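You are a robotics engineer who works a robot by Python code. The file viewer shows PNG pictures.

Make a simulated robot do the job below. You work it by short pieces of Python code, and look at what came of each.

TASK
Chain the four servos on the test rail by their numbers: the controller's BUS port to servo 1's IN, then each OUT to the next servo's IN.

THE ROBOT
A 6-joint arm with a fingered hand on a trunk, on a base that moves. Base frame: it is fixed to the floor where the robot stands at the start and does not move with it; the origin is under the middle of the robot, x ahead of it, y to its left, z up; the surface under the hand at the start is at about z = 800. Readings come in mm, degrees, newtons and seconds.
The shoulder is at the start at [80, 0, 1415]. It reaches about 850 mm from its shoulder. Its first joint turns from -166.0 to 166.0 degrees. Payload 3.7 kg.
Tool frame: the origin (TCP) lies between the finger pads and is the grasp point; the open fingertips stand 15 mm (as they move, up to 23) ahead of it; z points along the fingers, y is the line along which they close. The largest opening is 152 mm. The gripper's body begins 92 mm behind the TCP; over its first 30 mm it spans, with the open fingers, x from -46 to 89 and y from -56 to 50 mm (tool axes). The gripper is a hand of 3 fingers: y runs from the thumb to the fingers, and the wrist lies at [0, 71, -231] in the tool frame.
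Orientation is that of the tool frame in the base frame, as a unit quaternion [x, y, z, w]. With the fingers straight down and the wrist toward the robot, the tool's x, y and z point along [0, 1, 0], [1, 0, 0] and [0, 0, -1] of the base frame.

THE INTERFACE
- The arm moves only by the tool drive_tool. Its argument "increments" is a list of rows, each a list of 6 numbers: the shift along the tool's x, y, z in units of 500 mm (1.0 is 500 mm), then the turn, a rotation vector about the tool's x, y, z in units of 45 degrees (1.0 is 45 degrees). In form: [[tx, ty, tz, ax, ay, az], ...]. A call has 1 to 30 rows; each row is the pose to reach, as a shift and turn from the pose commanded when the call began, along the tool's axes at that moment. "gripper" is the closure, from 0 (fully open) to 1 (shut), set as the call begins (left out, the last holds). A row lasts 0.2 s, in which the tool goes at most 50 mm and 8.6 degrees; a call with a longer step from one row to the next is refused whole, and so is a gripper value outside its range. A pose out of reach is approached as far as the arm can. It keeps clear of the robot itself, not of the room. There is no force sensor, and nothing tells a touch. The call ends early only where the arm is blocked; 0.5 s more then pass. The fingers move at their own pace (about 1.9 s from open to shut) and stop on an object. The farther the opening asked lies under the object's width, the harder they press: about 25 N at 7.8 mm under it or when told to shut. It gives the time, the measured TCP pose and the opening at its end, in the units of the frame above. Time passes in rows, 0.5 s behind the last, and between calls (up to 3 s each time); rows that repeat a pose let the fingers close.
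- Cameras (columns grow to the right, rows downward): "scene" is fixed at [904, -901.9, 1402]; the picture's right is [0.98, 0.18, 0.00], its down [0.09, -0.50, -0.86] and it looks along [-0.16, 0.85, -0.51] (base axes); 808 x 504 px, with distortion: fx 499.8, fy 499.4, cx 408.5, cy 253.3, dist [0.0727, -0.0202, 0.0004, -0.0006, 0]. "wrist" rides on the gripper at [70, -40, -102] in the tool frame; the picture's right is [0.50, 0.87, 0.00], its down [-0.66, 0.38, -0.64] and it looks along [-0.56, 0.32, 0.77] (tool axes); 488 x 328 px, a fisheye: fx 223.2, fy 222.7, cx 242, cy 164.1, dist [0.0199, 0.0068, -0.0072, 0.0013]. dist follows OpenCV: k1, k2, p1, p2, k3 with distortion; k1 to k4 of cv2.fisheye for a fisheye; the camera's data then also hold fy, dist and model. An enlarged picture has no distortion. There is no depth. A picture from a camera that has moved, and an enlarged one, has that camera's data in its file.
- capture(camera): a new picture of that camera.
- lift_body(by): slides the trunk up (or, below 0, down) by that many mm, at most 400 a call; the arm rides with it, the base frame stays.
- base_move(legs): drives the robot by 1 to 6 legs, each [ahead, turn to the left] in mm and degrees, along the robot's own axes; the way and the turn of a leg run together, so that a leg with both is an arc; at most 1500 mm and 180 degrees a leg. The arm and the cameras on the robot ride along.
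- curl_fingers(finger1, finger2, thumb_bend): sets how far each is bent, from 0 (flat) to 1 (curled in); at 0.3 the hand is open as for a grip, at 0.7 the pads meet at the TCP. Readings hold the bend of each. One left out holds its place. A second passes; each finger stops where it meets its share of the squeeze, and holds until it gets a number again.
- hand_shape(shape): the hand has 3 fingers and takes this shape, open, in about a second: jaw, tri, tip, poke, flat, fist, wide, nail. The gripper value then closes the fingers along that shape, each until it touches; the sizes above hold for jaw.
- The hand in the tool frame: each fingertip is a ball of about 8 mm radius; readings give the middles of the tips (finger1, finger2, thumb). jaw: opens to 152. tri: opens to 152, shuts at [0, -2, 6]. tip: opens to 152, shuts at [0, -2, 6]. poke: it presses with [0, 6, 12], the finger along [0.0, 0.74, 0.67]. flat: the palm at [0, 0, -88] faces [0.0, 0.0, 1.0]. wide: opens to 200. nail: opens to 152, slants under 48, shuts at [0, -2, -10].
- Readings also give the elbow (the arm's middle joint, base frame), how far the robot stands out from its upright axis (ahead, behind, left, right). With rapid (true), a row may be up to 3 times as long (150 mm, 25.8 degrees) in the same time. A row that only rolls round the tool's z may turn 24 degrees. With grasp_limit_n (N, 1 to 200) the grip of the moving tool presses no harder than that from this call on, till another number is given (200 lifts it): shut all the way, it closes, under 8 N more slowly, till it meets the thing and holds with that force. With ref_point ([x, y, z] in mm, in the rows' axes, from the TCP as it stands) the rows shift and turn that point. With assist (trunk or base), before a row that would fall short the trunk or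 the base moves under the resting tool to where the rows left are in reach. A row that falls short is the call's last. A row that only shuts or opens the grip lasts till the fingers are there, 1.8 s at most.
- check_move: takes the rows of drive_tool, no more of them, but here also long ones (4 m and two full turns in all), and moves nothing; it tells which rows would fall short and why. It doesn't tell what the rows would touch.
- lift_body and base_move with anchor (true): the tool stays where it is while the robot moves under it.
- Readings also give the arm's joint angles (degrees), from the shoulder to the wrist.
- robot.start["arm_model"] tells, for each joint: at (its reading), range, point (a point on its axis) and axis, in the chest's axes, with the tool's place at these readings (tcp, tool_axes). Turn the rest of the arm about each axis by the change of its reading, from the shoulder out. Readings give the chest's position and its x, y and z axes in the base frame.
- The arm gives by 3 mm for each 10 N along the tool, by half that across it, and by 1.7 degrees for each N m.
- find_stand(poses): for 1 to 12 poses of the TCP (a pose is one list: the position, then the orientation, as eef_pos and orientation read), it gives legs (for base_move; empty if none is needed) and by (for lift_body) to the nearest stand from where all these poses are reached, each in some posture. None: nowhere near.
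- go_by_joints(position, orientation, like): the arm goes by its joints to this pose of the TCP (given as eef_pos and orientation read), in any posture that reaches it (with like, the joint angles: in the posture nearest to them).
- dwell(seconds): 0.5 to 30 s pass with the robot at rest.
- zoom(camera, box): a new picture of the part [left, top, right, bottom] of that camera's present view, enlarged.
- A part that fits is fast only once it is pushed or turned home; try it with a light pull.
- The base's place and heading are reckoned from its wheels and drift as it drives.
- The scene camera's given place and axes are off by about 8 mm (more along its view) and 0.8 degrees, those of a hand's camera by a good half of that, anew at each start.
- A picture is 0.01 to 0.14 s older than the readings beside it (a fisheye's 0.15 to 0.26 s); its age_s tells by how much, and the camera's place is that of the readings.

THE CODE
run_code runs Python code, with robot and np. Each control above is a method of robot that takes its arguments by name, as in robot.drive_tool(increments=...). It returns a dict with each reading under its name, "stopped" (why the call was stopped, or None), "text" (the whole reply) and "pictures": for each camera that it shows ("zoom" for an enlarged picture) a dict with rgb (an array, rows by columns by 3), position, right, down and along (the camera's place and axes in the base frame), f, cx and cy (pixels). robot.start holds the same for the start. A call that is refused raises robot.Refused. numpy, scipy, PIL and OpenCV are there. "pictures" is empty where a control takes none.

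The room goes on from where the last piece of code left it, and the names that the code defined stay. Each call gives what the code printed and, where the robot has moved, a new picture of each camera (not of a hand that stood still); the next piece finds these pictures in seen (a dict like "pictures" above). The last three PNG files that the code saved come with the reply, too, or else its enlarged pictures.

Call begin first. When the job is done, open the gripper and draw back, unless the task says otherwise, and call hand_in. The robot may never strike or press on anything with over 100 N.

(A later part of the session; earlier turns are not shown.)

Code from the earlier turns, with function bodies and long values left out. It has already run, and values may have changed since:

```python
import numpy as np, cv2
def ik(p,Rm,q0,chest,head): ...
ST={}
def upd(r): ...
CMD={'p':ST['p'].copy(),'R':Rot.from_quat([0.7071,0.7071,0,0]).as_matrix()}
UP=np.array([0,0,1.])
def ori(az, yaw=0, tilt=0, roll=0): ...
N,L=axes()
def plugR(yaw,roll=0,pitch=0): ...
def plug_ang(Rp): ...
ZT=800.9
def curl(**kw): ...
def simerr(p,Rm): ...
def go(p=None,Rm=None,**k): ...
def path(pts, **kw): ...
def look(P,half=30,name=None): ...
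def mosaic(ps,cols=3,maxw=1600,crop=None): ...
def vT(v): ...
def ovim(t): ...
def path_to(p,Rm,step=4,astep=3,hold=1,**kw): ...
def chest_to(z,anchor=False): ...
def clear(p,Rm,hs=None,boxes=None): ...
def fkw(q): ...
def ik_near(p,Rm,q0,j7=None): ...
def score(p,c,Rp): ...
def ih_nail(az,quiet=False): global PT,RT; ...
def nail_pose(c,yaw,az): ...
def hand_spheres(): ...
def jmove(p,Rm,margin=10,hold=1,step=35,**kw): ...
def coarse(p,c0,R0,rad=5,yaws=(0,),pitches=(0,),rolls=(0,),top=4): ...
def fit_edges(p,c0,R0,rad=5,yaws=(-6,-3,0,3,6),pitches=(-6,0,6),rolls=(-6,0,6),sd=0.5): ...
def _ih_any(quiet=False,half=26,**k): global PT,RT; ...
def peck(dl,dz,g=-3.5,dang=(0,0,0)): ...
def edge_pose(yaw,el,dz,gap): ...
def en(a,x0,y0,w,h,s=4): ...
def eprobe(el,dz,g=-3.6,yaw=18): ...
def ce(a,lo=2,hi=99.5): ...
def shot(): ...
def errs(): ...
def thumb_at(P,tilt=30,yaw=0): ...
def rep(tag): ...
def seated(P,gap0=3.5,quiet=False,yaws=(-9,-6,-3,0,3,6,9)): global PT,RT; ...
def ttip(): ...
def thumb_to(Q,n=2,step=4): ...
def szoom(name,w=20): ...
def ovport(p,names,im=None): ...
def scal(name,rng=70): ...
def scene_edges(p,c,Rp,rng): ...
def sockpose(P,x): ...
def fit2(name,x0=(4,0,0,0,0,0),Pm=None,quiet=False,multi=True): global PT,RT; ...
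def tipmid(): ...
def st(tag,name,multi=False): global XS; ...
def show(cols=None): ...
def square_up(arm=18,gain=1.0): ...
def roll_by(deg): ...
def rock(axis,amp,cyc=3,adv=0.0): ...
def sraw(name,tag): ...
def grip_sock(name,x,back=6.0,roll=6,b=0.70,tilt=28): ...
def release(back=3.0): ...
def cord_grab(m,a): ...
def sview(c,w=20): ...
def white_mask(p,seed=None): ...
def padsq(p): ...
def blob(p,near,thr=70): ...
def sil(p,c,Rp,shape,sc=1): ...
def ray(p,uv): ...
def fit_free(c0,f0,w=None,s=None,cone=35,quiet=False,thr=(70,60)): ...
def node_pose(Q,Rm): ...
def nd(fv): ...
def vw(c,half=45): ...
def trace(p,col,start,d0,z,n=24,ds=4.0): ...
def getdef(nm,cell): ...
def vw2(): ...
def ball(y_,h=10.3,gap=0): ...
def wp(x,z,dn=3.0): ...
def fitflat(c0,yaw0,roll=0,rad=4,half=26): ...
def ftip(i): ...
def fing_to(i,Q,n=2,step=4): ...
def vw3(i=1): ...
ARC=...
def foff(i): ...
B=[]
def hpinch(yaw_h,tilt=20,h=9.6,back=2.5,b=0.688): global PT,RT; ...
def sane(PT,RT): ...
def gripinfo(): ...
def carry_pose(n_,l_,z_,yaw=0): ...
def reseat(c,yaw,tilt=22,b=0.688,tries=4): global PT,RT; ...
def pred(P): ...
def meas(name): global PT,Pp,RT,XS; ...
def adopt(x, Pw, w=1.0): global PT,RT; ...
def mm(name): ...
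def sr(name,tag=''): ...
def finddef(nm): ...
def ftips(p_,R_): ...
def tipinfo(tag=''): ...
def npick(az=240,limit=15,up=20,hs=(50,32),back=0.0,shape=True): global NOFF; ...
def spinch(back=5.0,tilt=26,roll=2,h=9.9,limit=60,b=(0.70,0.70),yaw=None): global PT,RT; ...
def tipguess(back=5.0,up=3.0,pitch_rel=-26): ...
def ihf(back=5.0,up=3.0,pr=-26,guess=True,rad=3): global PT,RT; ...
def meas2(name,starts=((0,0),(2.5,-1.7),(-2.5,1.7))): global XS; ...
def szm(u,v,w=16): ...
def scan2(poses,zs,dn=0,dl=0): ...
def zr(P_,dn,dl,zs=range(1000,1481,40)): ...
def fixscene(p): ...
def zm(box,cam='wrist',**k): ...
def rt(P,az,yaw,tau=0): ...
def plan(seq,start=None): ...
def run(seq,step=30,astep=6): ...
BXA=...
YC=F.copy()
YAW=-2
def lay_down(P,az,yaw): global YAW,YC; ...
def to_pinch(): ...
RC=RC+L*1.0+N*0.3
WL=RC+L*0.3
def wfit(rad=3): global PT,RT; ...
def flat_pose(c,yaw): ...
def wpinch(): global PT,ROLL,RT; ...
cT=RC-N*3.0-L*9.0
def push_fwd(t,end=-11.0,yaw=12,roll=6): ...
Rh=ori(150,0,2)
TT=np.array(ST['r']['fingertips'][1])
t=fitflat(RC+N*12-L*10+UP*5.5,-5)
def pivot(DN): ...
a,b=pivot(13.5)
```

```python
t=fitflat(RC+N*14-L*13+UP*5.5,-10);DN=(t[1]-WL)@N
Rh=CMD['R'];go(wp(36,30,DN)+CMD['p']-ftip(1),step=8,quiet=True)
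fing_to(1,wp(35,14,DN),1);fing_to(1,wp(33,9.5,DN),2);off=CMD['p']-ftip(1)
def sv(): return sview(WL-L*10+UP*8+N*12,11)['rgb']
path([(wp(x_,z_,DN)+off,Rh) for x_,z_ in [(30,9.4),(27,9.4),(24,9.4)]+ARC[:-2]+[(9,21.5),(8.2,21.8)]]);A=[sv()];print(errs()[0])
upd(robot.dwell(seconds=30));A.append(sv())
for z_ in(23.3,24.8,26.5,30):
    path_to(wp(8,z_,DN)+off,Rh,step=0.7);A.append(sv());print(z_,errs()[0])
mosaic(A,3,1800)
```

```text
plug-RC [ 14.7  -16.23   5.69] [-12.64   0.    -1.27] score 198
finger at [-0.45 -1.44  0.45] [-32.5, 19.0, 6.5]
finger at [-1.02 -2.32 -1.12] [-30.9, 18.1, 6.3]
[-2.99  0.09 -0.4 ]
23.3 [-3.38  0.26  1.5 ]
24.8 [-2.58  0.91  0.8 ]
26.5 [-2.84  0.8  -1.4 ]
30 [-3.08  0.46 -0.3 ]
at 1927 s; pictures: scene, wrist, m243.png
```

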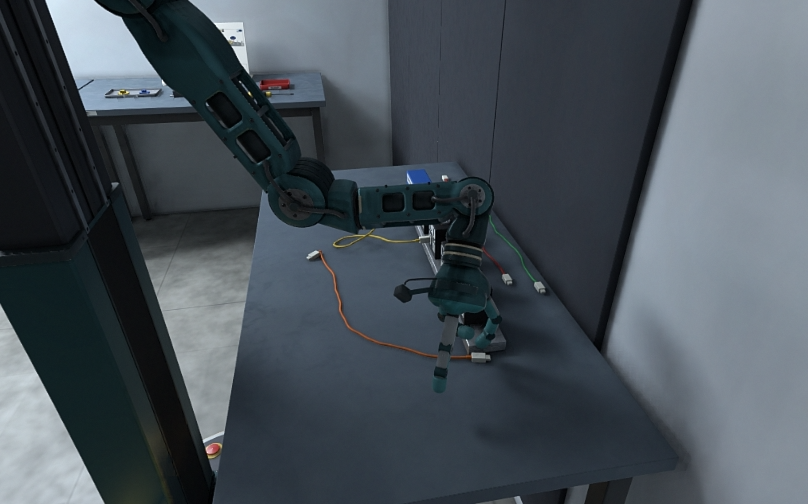

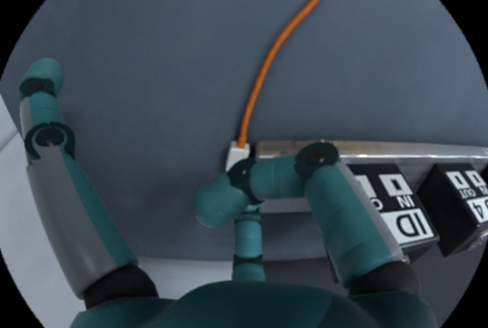

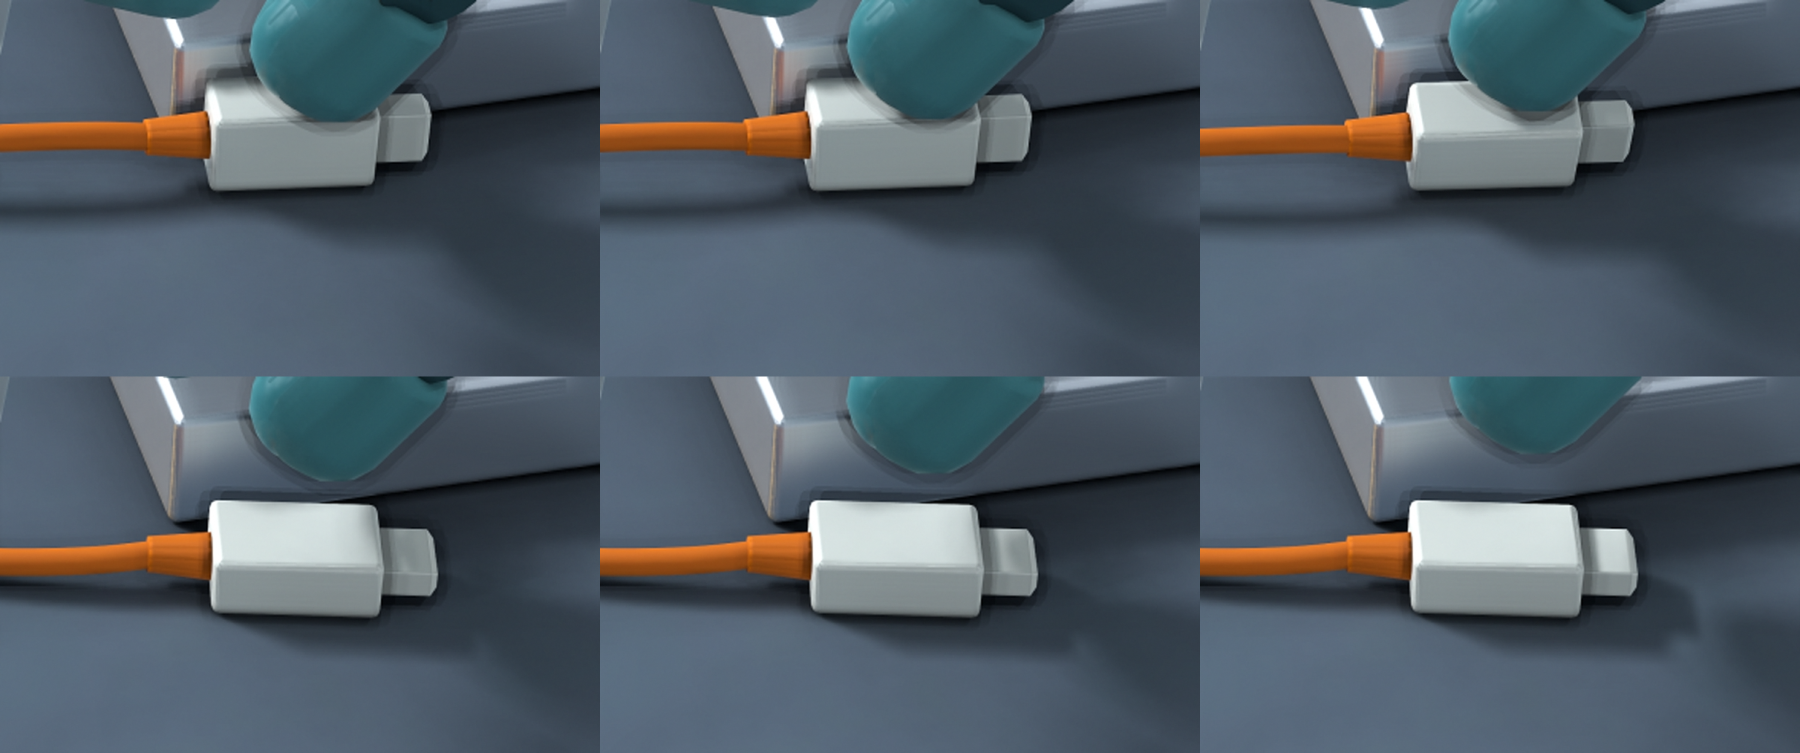

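```python
go(CMD['p']+UP*22-L*14,step=8,quiet=True)
upd(robot.curl_fingers(finger2=0.0));upd(robot.curl_fingers(finger1=0.3,finger2=0.0));upd(robot.dwell(seconds=1.0))
curl(finger1=0.47,finger2=0.0,thumb_bend=0.64);upd(robot.dwell(seconds=1.0));curl(finger1=0.47,finger2=0.0,thumb_bend=0.64)
Rh=ori(150,26,20,8);TT=np.array(ST['r']['fingertips'][2]);hs=hand_spheres()
for Q in(wp(36,9.5,18),wp(16.5,9.5,18),wp(14,21,18)):
    P_=Q-Rh@TT;print(simerr(P_,Rh),np.round(vT(P_+Rh@np.array(ST['r']['fingertips'][0])-WL),1),[round(float(clear(P_,Rh,(hs[0][i:i+1],hs[1][i:i+1]),BXA))) for i in range(15)])
```

```text
tips [[44.9, 25.0, 6.0], [-98.9, 57.0, -13.2], [0.4, -42.0, 15.1]] [0.47, 0.0, 0.32]
tips [[44.9, 25.0, 6.0], [-98.9, 57.0, -13.2], [0.0, -20.2, 7.1]] [0.47, 0.0, 0.64]
(6.563161285099413e-12, array([  24.36,   20.52,    0.  ,   74.45,  -18.59,  -76.75, -102.69])) [-23.1  12.5  13.6] [12, 24, 44, 56, 50, 40, 39, 49, 24, 45, 70, 78, 49, 110, 116]
(1.0034295408355708e-11, array([  21.87,   19.09,    0.  ,   76.68,  -19.28,  -78.32, -100.55])) [-23.1  32.   13.6] [12, 24, 41, 43, 45, 29, 21, 30, 5, 26, 51, 62, 30, 100, 110]
(1.6719626850637166e-11, array([  21.54,   18.9 ,    0.  ,   79.47,  -19.22,  -80.88, -101.11])) [-23.1  34.5  25.1] [12, 29, 40, 42, 45, 28, 19, 29, 2, 26, 53, 67, 32, 107, 121]
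at 1935 s; pictures: scene, wrist
```

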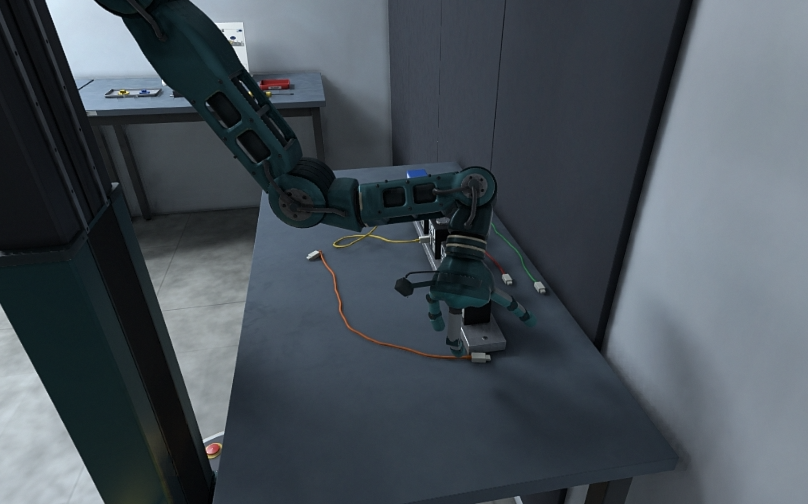

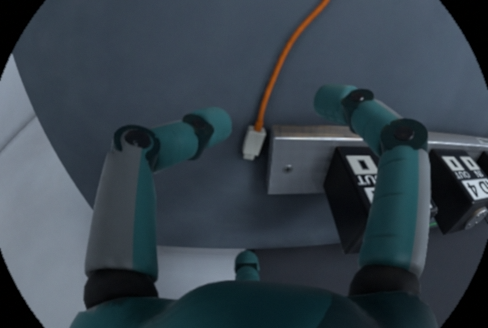

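```python
t=fitflat(RC+N*15-L*16+UP*5.5,-12);DN=(t[1]-WL)@N+1.5
go(wp(37,28,DN)-Rh@TT,Rh,step=8,quiet=True);thumb_to(wp(36,14,DN),1);thumb_to(wp(34,9.6,DN),2);off=CMD['p']-ttip()
def v2(tag=''):
    A.append(sview(WL-L*10+UP*8+N*DN,12)['rgb'][14:494,164:644]);B.append(look(WL-L*8+UP*8+N*(DN-4),22)['rgb'][4:484,4:484]);d=ttip()-WL;print(tag,'tip x %.1f z %.1f n %.1f'%(-d@L,d[2],d@N),errs()[0],ST['r']['fingertips'][2])
A=[];B=[]
path([(wp(x_,z_,DN)+off,Rh) for x_,z_ in [(30,9.4),(27,9.4),(24,9.4)]+ARC[:7]]);v2()
path([(wp(x_,z_,DN)+off,Rh) for x_,z_ in ARC[7:9]]);v2()
path([(wp(x_,z_,DN)+off,Rh) for x_,z_ in ARC[9:10]]);v2()
mosaic(A+B,3,1500)
```

```text
plug-RC [ 15.85 -15.09   5.79] [-13.01   0.3   -1.4 ] score 191
thumb at [-0.42  0.32 -0.5 ] [0.0, -20.2, 7.1]
thumb at [ 0.82 -1.43 -0.01] [0.0, -20.2, 7.1]
 tip x 15.3 z 19.1 n 17.4 [-1.78 -2.13  1.77] [-0.2, -18.2, 6.4]
 tip x 14.9 z 21.2 n 15.2 [-3.98 -3.19  1.27] [-0.2, -18.2, 6.4]
 tip x 15.9 z 23.9 n 14.7 [-2.53 -0.79  1.37] [0.8, -22.1, 3.1]
at 1945 s; pictures: scene, wrist, m244.png
```

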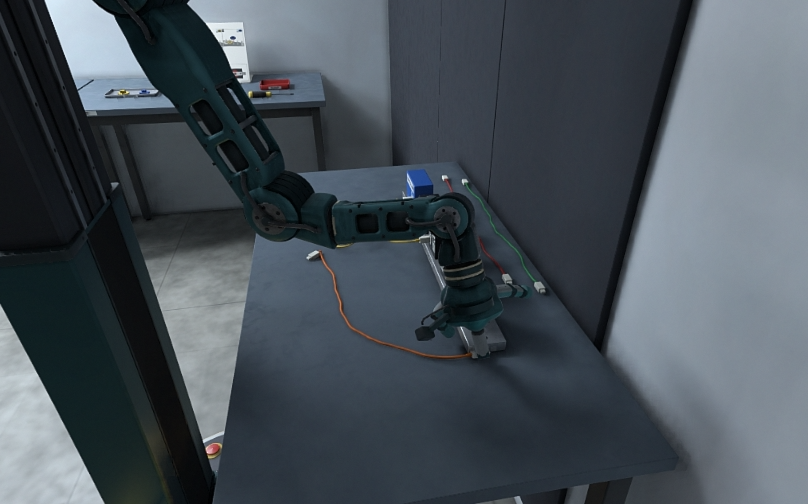

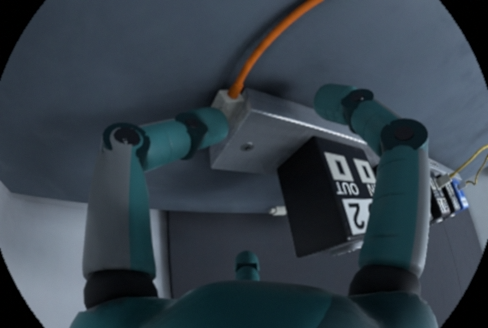

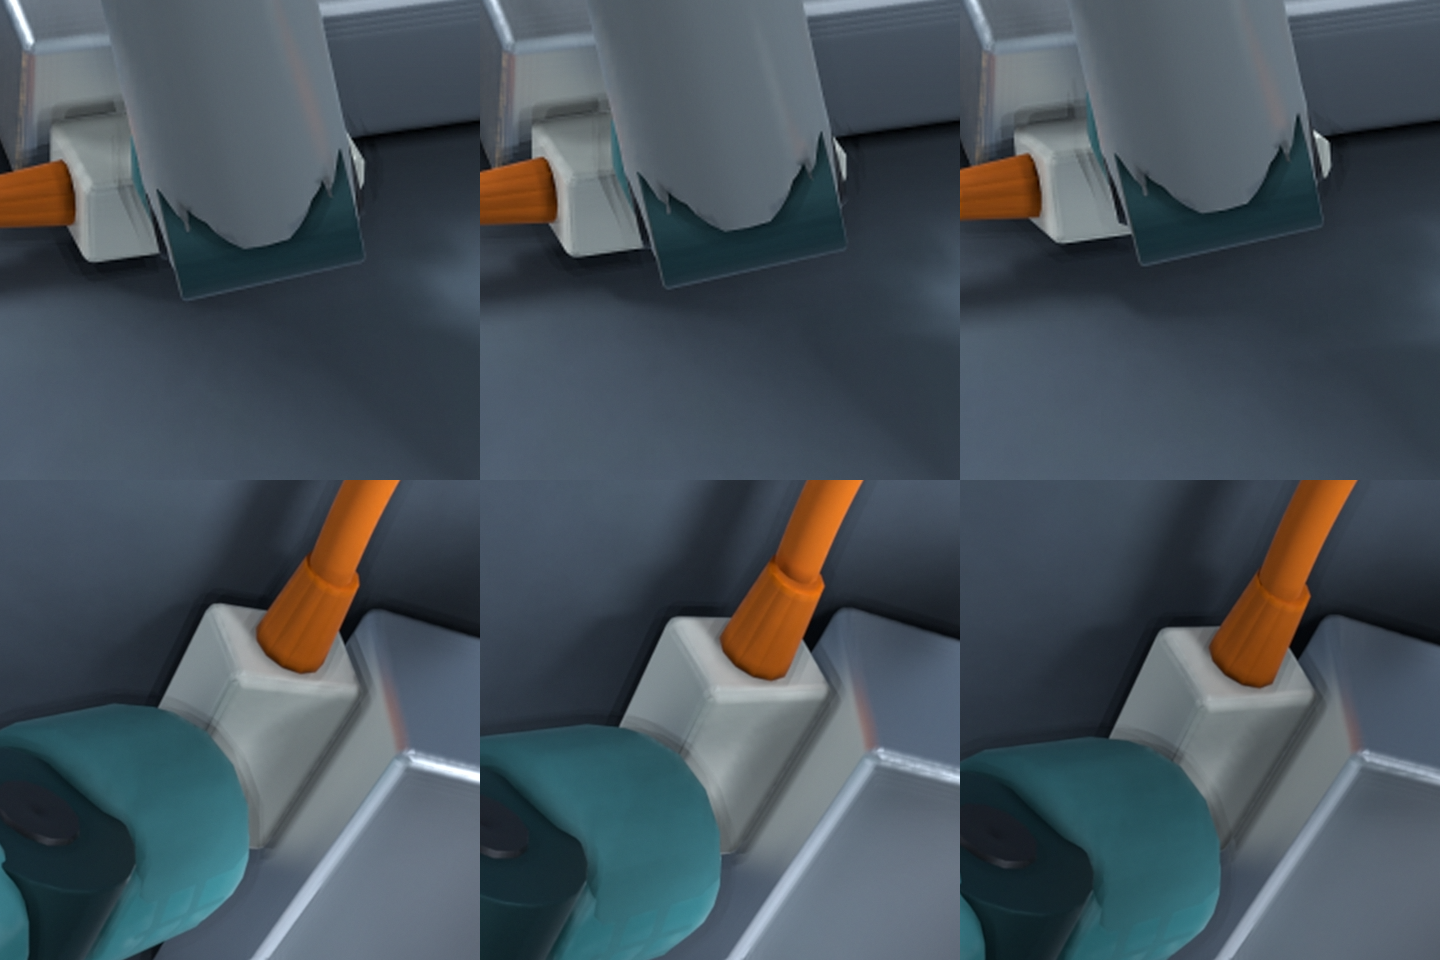

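```python
go(CMD['p']+UP*8-L*14,step=6,quiet=True)
upd(robot.curl_fingers(finger1=0.47,thumb_bend=0.55));curl(finger1=0.47,thumb_bend=0.60)
Rh=ori(150,22,6,2);TT=np.array(ST['r']['fingertips'][2]);hs=hand_spheres()
P_=wp(11,20,DN)-Rh@TT;print(simerr(P_,Rh),np.round(vT(P_+Rh@np.array(ST['r']['fingertips'][0])-WL),1),[round(float(clear(P_,Rh,(hs[0][i:i+1],hs[1][i:i+1]),BXA))) for i in range(15)])
go(wp(40,26,DN)-Rh@TT,Rh,step=8,hold=1,quiet=True)
t=fitflat(RC+N*15-L*11+UP*5.5,-8);DN=(t[1]-WL)@N+1.0;print(DN)
```

```text
tips [[44.9, 25.0, 6.0], [-98.9, 57.0, -13.2], [0.0, -27.1, 6.3]] [0.47, 0.0, 0.6]
(4.640673074296165e-13, array([ 11.99,  24.25,   0.  ,  69.78, -34.95, -87.93, -92.69])) [-19.8  46.9  21.3] [8, 20, 26, 18, 56, 38, 20, 6, -1, 21, 46, 62, 4, 77, 107]
plug-RC [ 18.25 -10.99   7.68] [-13.22   5.99  -4.67] score 161
19.252823588589642
at 1949 s; pictures: scene, wrist, 3096_zoom.png
```

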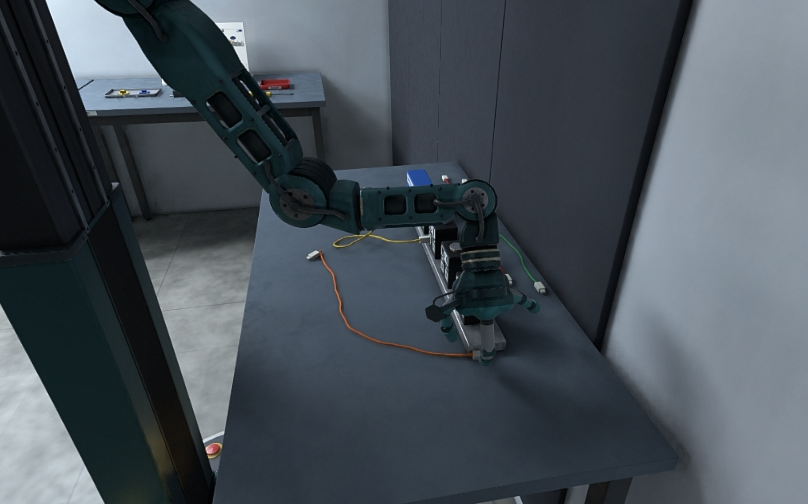

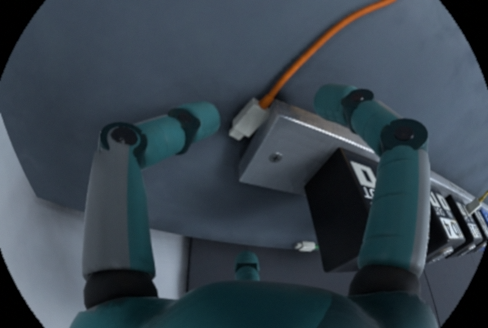

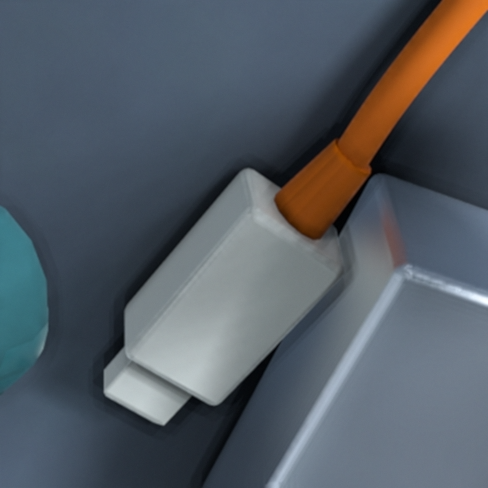

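```python
DN=18.5;Rh=ori(150,19,7,2)
go(wp(34,16,DN)-Rh@TT,Rh,step=6,hold=1,quiet=True);thumb_to(wp(31,9.2,DN),2);off=CMD['p']-ttip()
A=[];B=[]
ARC2=[(27,9.0),(24,9.0),(21,9.0),(18,9.0),(15.5,9.0),(15.3,9.0),(15.5,11),(15.4,13),(15.0,14.8),(14.3,16.4),(13.4,17.8),(12.4,19),(11.4,19.8)]
path([(wp(x_,z_,DN)+off,Rh) for x_,z_ in ARC2]);v2()
mosaic(A+B,3,1500)
```

```text
thumb at [-0.77  0.45  0.57] [0.0, -28.6, 7.2]
 tip x 14.1 z 22.7 n 20.8 [-2.57 -2.79  1.71] [-0.2, -26.8, 5.1]
at 1955 s; pictures: scene, wrist, m245.png
```

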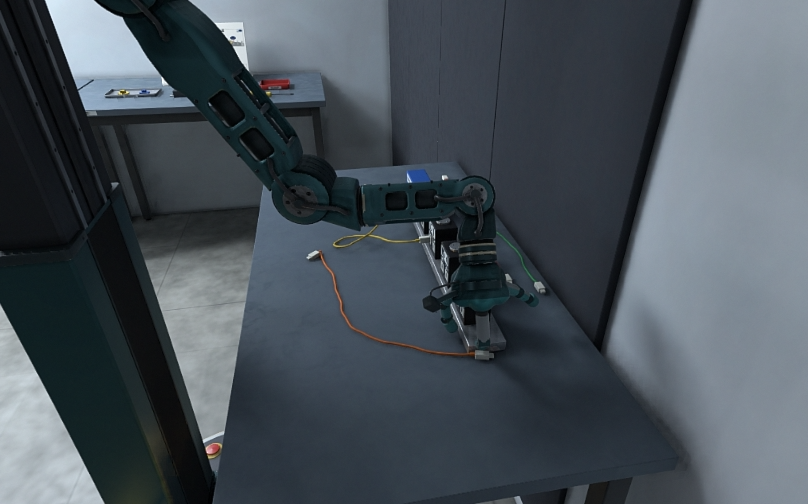

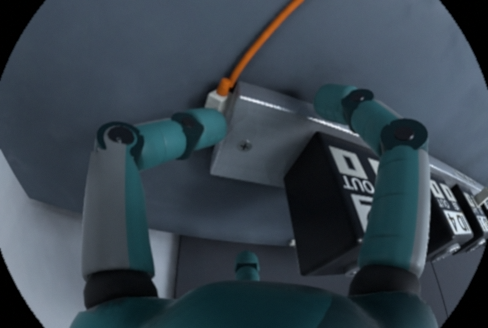

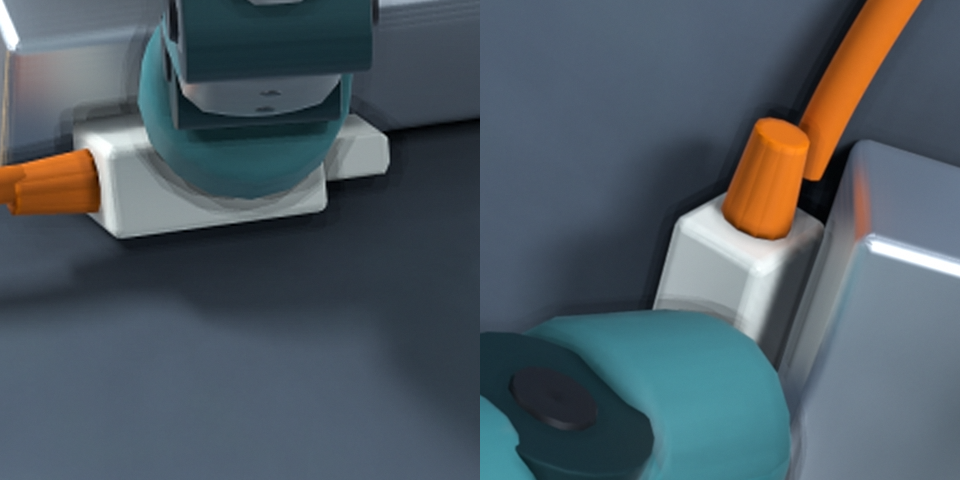

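```python
def rollfit(c0,yaw0=0,rolls=(0,-20,-40,-60,-80),half=22):
    p=look(c0,half);res=[]
    for ro in rolls:
        try: res.append(fit_edges(p,c0,plugR(yaw0,ro),rad=3,yaws=(0,),pitches=(0,),rolls=(-6,6),sd=0.3))
        except Exception as e: pass
    res.sort(key=lambda t:-t[3]['score'])
    for t in res[:2]:print('plug-WL',vT(t[1]-WL),plug_ang(t[2]),'score %.0f'%t[3]['score'])
    return res[0]
t=rollfit(wp(8.5,9,17));s=sview(wp(10,8,12),12);mosaic([ovim(t),s['rgb']],2,1400)
```

```text
plug-WL [15.63 -7.29  8.05] [ -0.96 -66.45   2.09] score 75
plug-WL [19.59 -7.72 11.61] [ -0.72 -69.09   0.34] score 74
at 1955 s; pictures: m246.png
```

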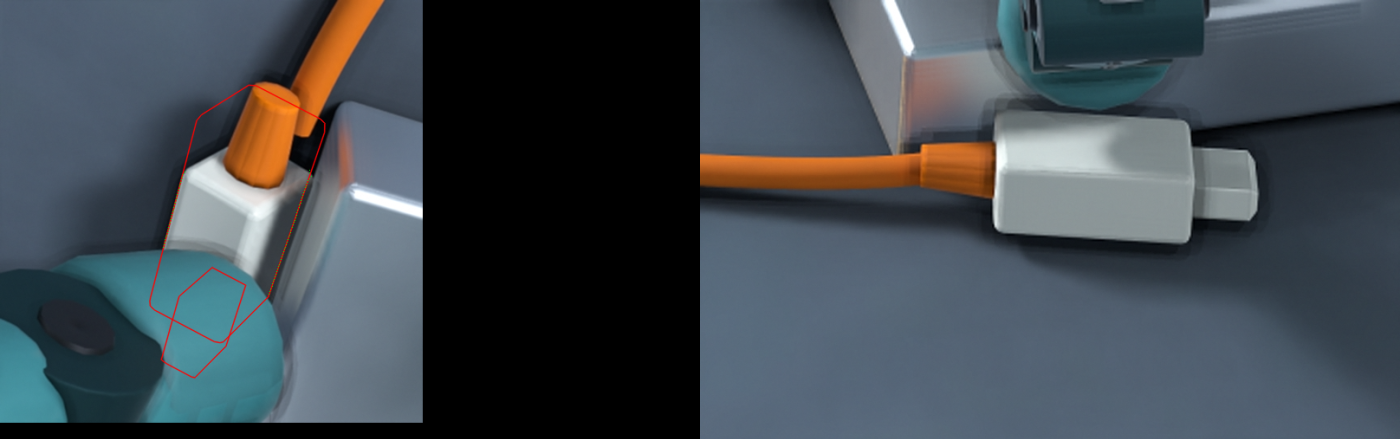

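```python
go(CMD['p']+UP*26-L*16,step=8,quiet=True)
t=fitflat(RC+N*20-L*14+UP*5.5,-12)
Rh=ori(150,-38,3,0);TT=np.array(ST['r']['fingertips'][2])
go(wp(40,48,18)-Rh@TT,Rh,step=8,hold=1,quiet=True)
t=fitflat(t[1],-12);DN=(t[1]-WL)@N-1.0
upd(robot.curl_fingers(finger1=0.95));upd(robot.dwell(seconds=1.2));curl(finger1=0.95,thumb_bend=0.6)
TT=np.array(ST['r']['fingertips'][2]);print(simerr(wp(11,20,DN)-Rh@TT,Rh),simerr(wp(30,9,DN)-Rh@TT,Rh))
mosaic([ovim(t),sview(wp(10,8,12),40)],2,1400)
```

```text
plug-RC [ 23.09 -12.03   8.92] [-17.01   3.62   1.86] score 137
Traceback (most recent call last):
  File "code372", line 4, in <module>
    go(wp(40,48,18)-Rh@TT,Rh,step=8,hold=1,quiet=True)
    ~~^^^^^^^^^^^^^^^^^^^^^^^^^^^^^^^^^^^^^^^^^^^^^^^^
  File "code27", line 12, in go
    if w>1: raise RuntimeError('not reachable in sim %.1f %s'%(w,q))
            ^^^^^^^^^^^^^^^^^^^^^^^^^^^^^^^^^^^^^^^^^^^^^^^^^^^^^^^^
RuntimeError: not reachable in sim 1.9 [ 16.79  55.64   0.    13.51 -24.8  -98.61 -34.76]
at 1956 s; pictures: scene, wrist, 3108_zoom.png
```

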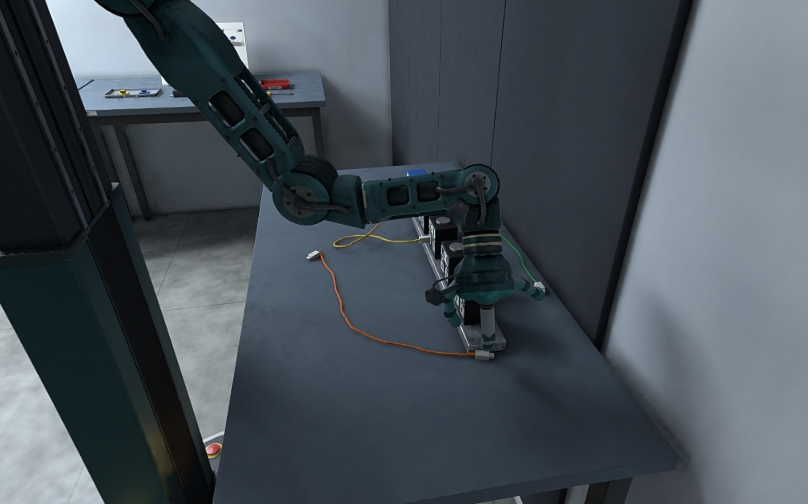

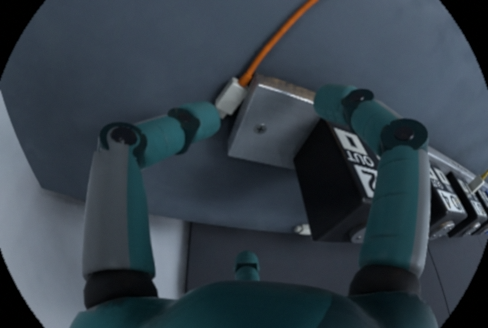

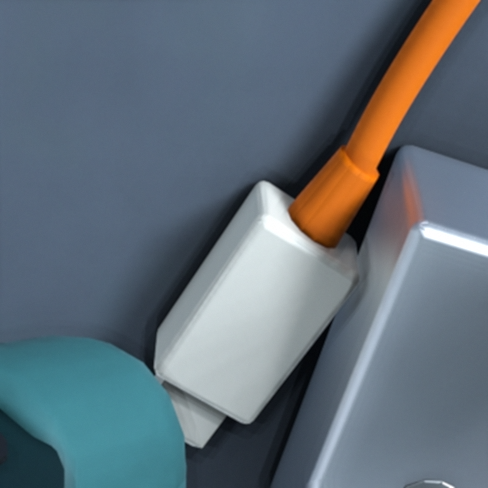

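```python
def scan3(poses,zs):
    for z in zs:
        ch=ST['chest'].copy();ch[2]=z;out=[]
        for P_ in poses:
            q,e=ik(*P_,ST['q'],ch,ST['head']);out.append(None if e>1 else (int(q[3]),int(q[5]),int(q[6])))
        print(z,out)
TT=np.array(ST['r']['fingertips'][2])
def thp(Q,yaw,tilt,roll=0): Rm=ori(150,yaw,tilt,roll);return Q-Rm@TT,Rm
scan3([thp(wp(30,45,20),-38,3),thp(wp(27,9,20),-38,3),thp(wp(27,9,61),-38,3),thp(wp(10,22,61),-38,3),thp(wp(27,9,61),-38,12),thp(wp(27,9,61),-25,12)],(1240,1270,1300,1330,1350))
```

```text
1240 [None, None, (21, -113, -38), None, None, None]
1270 [None, None, None, (13, -108, -34), None, (56, -113, -52)]
1300 [None, None, None, None, (36, -108, -34), (49, -108, -48)]
1330 [None, (24, -105, -36), None, None, (13, -94, -27), (39, -101, -44)]
1350 [(33, -111, -39), None, None, None, None, (29, -94, -40)]
at 1956 s; pictures: none, as the robot has not moved
```

```python
def f2p(Q,yaw,tilt,roll=0,r2=15.5): Rm=ori(150,yaw,tilt,roll);return Q-Rm@np.array([-r2*0.866,r2*0.5,6.2]),Rm
scan3([f2p(wp(30,30,8),-15,-3),f2p(wp(27,9,8),-15,-3),f2p(wp(10,22,8),-15,-3),f2p(wp(27,9,22),-15,-3),f2p(wp(27,9,8),0,-6),f2p(wp(10,22,8),0,-6),f2p(wp(10,22,8),0,34)],(1300,1320,1340,1360,1380))
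```

```text
1300 [None, None, None, None, (65, -110, -88), (69, -114, -89), (106, -89, -74)]
1320 [None, (58, -114, -71), None, (52, -111, -69), (60, -107, -85), (65, -111, -86), (102, -86, -72)]
1340 [(58, -113, -71), (53, -110, -68), (59, -114, -69), (46, -107, -65), (55, -104, -81), (60, -108, -83), (98, -82, -70)]
1360 [(53, -110, -68), (47, -105, -64), (53, -110, -66), (38, -102, -62), (49, -100, -78), (55, -104, -79), (94, -78, -67)]
1380 [(47, -105, -65), (38, -100, -61), (47, -106, -62), (25, -95, -56), (41, -95, -74), (48, -100, -76), (90, -74, -65)]
at 1956 s; pictures: none, as the robot has not moved
```

```python
chest_to(1360,anchor=True)
go(CMD['p']-N*25+UP*8,ori(150,0,4),step=8,quiet=True)
curl(finger1=0.0,finger2=0.55,thumb_bend=0.0);upd(robot.dwell(seconds=1.0));print(ST['r']['fingertips'])
Rh=ori(150,0,2);TT=np.array(ST['r']['fingertips'][1])
go(wp(22,30,58)-Rh@TT,Rh,step=8,hold=1,quiet=True)
t=fitflat(RC+N*21-L*12+UP*5.5,-16);c,Rp=t[1:3];nose=c+Rp[:,0]*20;print(vT(nose-WL))
x_=-(nose-WL)@L+1.5;n_=(nose-WL)@N
fing_to(1,wp(x_,14,n_+14),1);fing_to(1,wp(x_,9.4,n_+12),2);off=CMD['p']-ftip(1)
A=[];B=[]
for k in range(2):
    path_to(wp(x_-1.5*(k+1),9.4,n_+6-8*(k+1))+off,Rh,step=2.5);t=fitflat(c-N*8*(k+1),-16);B.append(ovim(t));print(vT(ftip(1)-WL))
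mosaic(B,2,1400)
```

```text
tcp(T) [ 744.4  -557.09  855.9 ] err [-2.84  0.53  0.61] 0.31 deg q [ 14.   25.5   0.   77.3 -34.5 -94.8 -96.3] open 54.6
chest [ 362.3 -285.1 1359.9]
tips [[90.4, 52.3, -6.3], [-48.3, 27.9, 12.5], [-0.5, -100.0, -6.6]] [0.14, 0.44, 0.03]
[[99.4, 56.8, -12.2], [-32.7, 17.4, 6.2], [0.0, -115.4, -15.1]]
plug-RC [ 23.57 -10.98   7.39] [-16.43   3.22  -0.18] score 161
[ 42.75 -16.93   6.83]
finger at [ 0.2   0.25 -0.18] [-32.7, 17.4, 6.2]
finger at [-1.23 -0.01 -0.08] [-32.7, 17.4, 6.2]
plug-RC [ 15.86 -10.23   7.35] [-15.52   3.21   1.09] score 136
[ 42.94 -17.95   8.45]
plug-RC [ 7.58 -9.53  7.18] [-13.68   3.88   2.19] score 131
[ 33.06 -14.92   9.35]
at 1968 s; pictures: scene, wrist, m247.png
```

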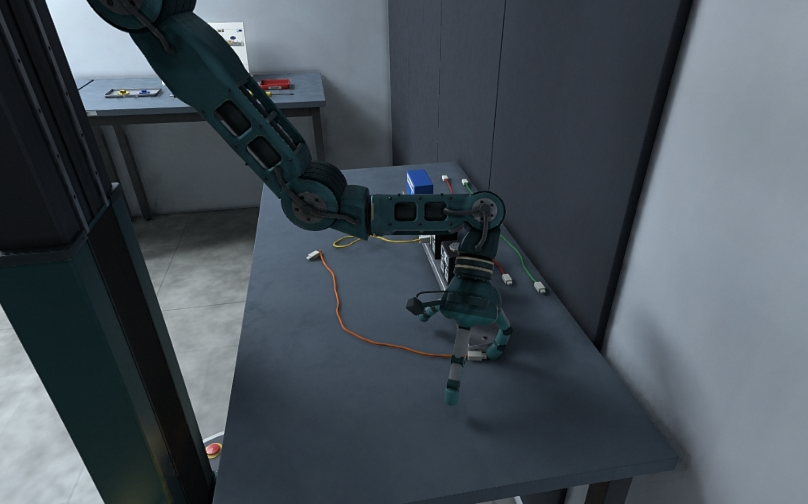

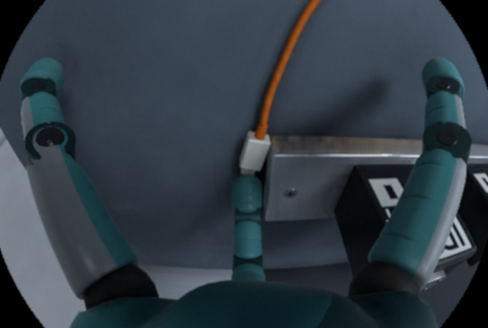

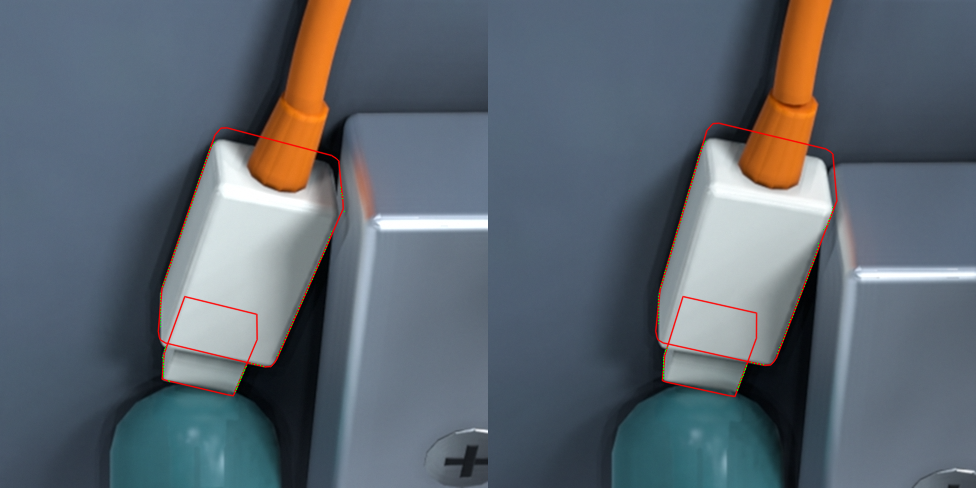

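```python
path_to(CMD['p']-N*8.5+L*1.0,Rh,step=2.5);path_to(CMD['p']+N*6+UP*4,Rh,step=3,hold=2)
def flatloc(c0,yaw0,half=26):
    global YC,YAW
    p=look(c0,half);c0=c0.copy();c0[2]=ZT+5
    t=fit_edges(p,c0,plugR(yaw0,0),rad=5,yaws=(-8,0,8),pitches=(0,),rolls=(0,),sd=0.3);c,Rp=t[1:3]
    d=c-p['position'];c2=p['position']+d*(ZT+5-p['position'][2])/d[2]
    YC=c2;YAW=plug_ang(Rp)[0];print('plug-RC',vT(c-RC),'on table',vT(c2-RC),plug_ang(Rp),'score %.0f'%t[3]['score']);return t
t=flatloc(RC-L*9+UP*5,-14);mosaic([ovim(t),sview(RC-L*9,20)],2,1400)
```

```text
plug-RC [ 1.06 -9.03  5.6 ] on table [ 1.14 -9.02  5.5 ] [-11.22   0.95  -2.06] score 178
at 1970 s; pictures: scene, wrist, m248.png
```

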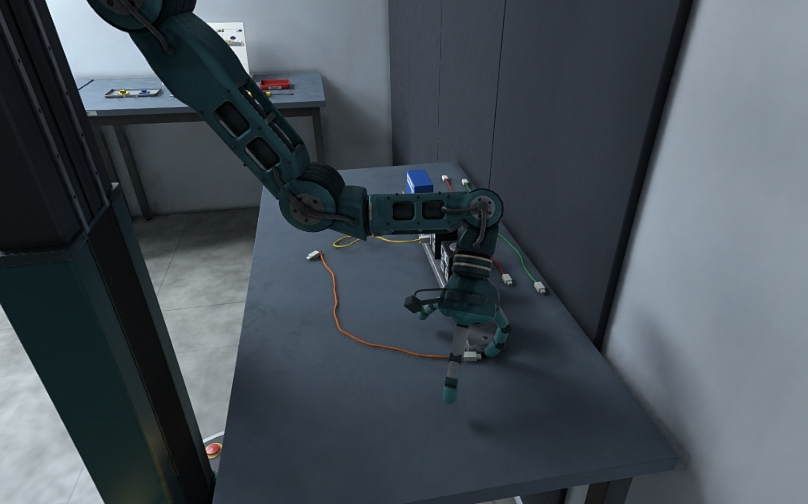

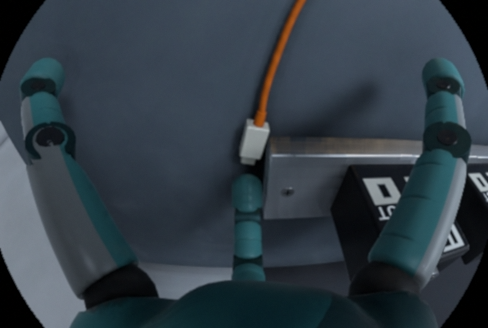

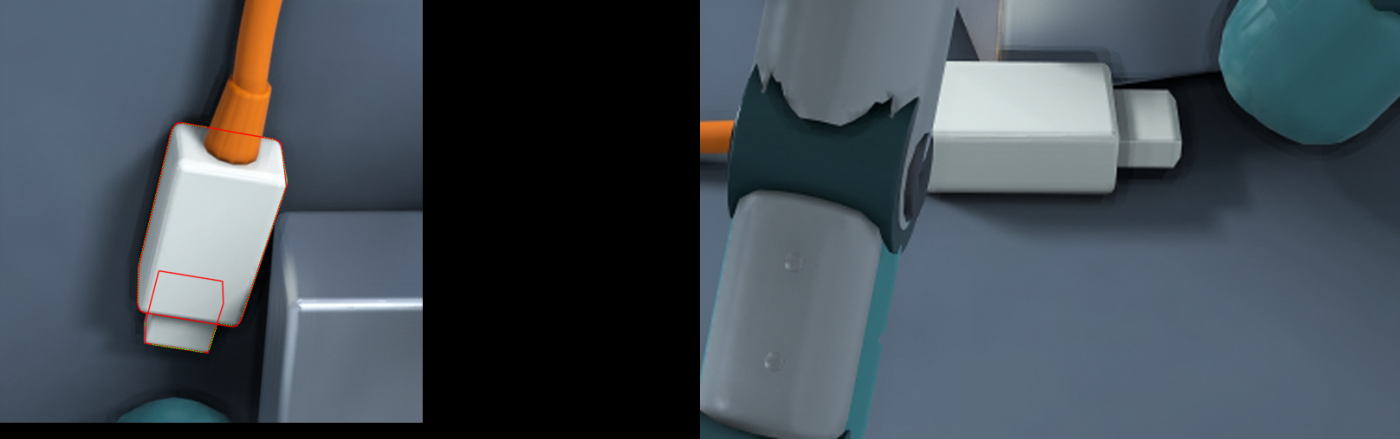

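```python
path_to(CMD['p']-UP*4,Rh,step=3,hold=0);path_to(CMD['p']-N*9.5+L*0.6,Rh,step=2.5);path_to(CMD['p']+N*6+UP*22-L*6,Rh,step=4,hold=2)
t=flatloc(YC-N*3.5,YAW)
go(CMD['p']-N*14-L*12+UP*8,step=8,quiet=True)
upd(robot.curl_fingers(finger1=0.3,finger2=0.6,thumb_bend=0.3));upd(robot.dwell(seconds=0.6));upd(robot.curl_fingers(finger1=0.56,finger2=0.665,thumb_bend=0.56));upd(robot.dwell(seconds=1.0));print(ST['r']['fingertips'])
Rh=ori(150,-12,-3);TT=np.array(ST['r']['fingertips'][1]);DN=6.0
go(wp(29,30,DN)-Rh@TT,Rh,step=6,hold=1,quiet=True)
def tips(): print('tips (n,x,z)',[np.round(vT(ftip(i)-WL)*[1,-1,1],1).tolist() for i in range(3)],errs()[0],ST['r']['bend'])
tips();mosaic([ovim(t),look(wp(8,7,-2),30),sview(RC-L*9,25)],3,1600)
```

```text
plug-RC [-2.08 -9.5   5.35] on table [-2.17 -9.51  5.5 ] [-10.23   0.02  -1.2 ] score 203
[[30.3, 17.1, 5.3], [-14.0, 8.7, 6.0], [-0.3, -35.2, 5.8]]
tips (n,x,z) [[-23.6, -7.7, 32.8], [3.5, 28.3, 30.3], [-36.2, 51.6, 32.1]] [-2.55  0.75  0.25] [0.56, 0.66, 0.56]
at 1980 s; pictures: scene, wrist, m249.png
```

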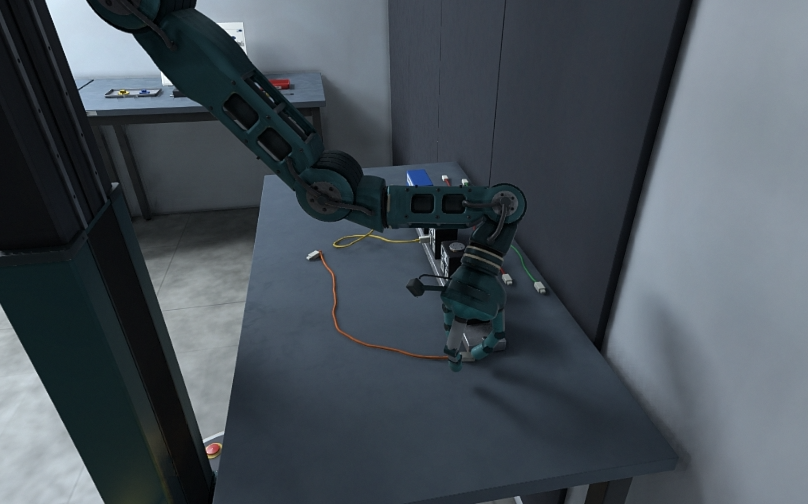

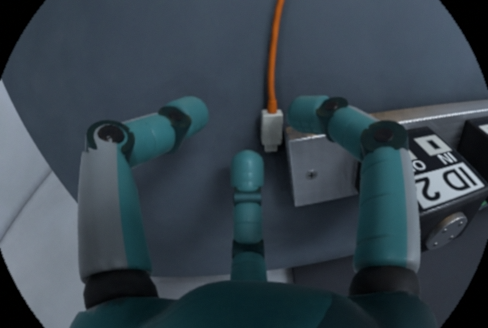

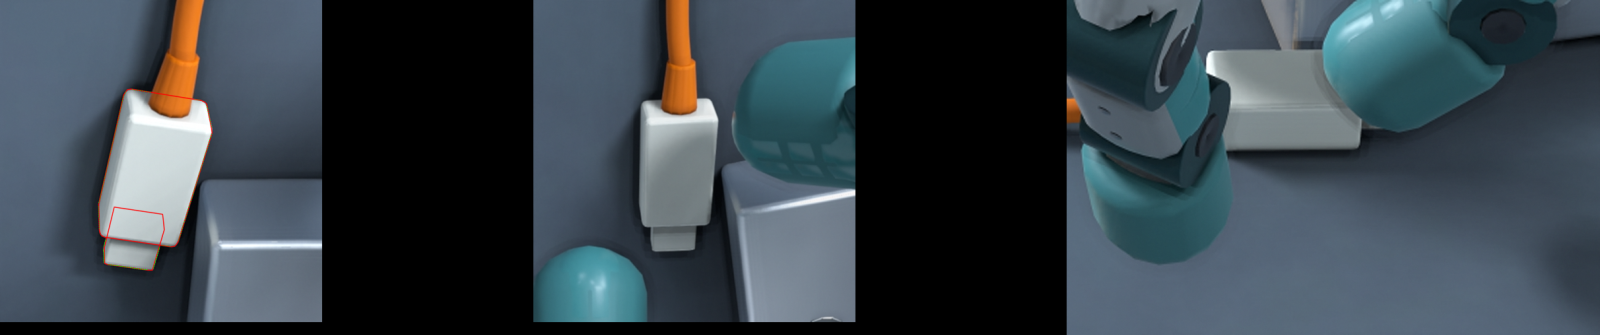

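```python
fing_to(1,wp(29,14,DN),1);fing_to(1,wp(27.5,9.5,DN),2);off=CMD['p']-ftip(1);tips()
def v3(tag=''):
    A.append(sview(WL-L*10+UP*8,12)['rgb'][14:494,164:644]);B.append(look(wp(7,8,-2),22)['rgb'][4:484,4:484]);print(tag,end=' ');tips()
A=[];B=[];v3()
path([(wp(x_,z_,DN)+off,Rh) for x_,z_ in [(24,9.4)]+ARC[:11]+[ARC[10]]*3]);v3()
mosaic(A+B,2,1500)
```

```text
finger at [-0.54 -1.57  0.19] [-14.0, 8.7, 6.0]
finger at [-0.38 -0.76  0.99] [-14.0, 8.7, 6.0]
tips (n,x,z) [[-21.5, -7.7, 13.0], [5.6, 28.3, 10.5], [-33.9, 51.6, 12.3]] [-2.96  0.17  0.21] [0.56, 0.66, 0.56]
 tips (n,x,z) [[-21.5, -7.7, 13.0], [5.6, 28.3, 10.5], [-33.9, 51.6, 12.3]] [-2.96  0.17  0.21] [0.56, 0.66, 0.56]
 tips (n,x,z) [[-20.9, -24.7, 25.3], [6.2, 11.2, 22.8], [-33.3, 34.6, 24.6]] [-2.75  0.57  2.3 ] [0.56, 0.66, 0.56]
at 1988 s; pictures: scene, wrist, m250.png
```

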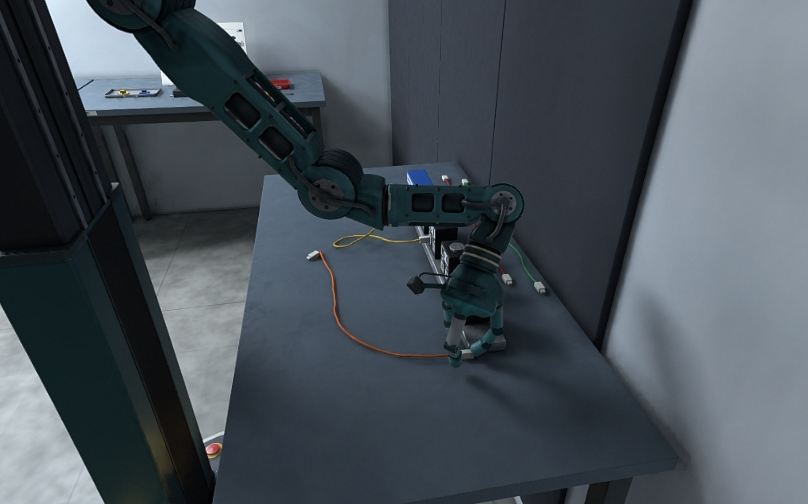

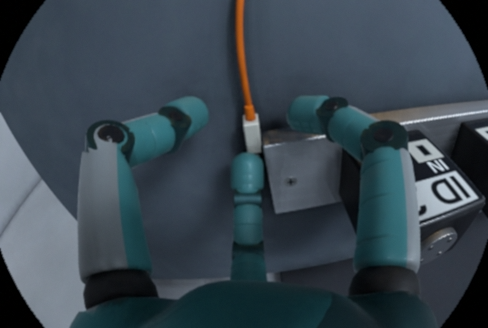

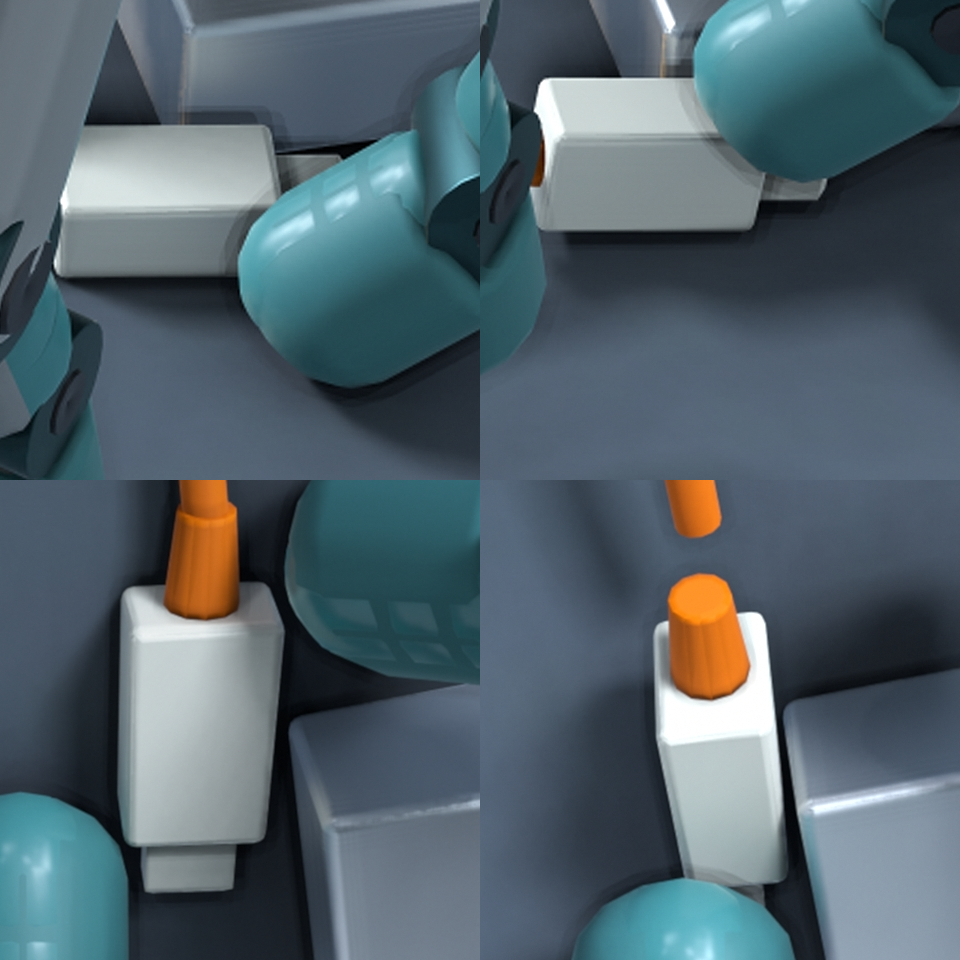

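```python
upd(robot.dwell(seconds=0.5));A=[];B=[];v3();mosaic(A+B,2,1500)
```

```text
tips (n,x,z) [[-21.2, -23.7, 23.0], [2.0, 11.5, 22.5], [-33.7, 35.6, 22.3]] [-3.06 -0.49 -0.  ] [0.56, 0.68, 0.56]
at 1988 s; pictures: scene, wrist, m251.png
```

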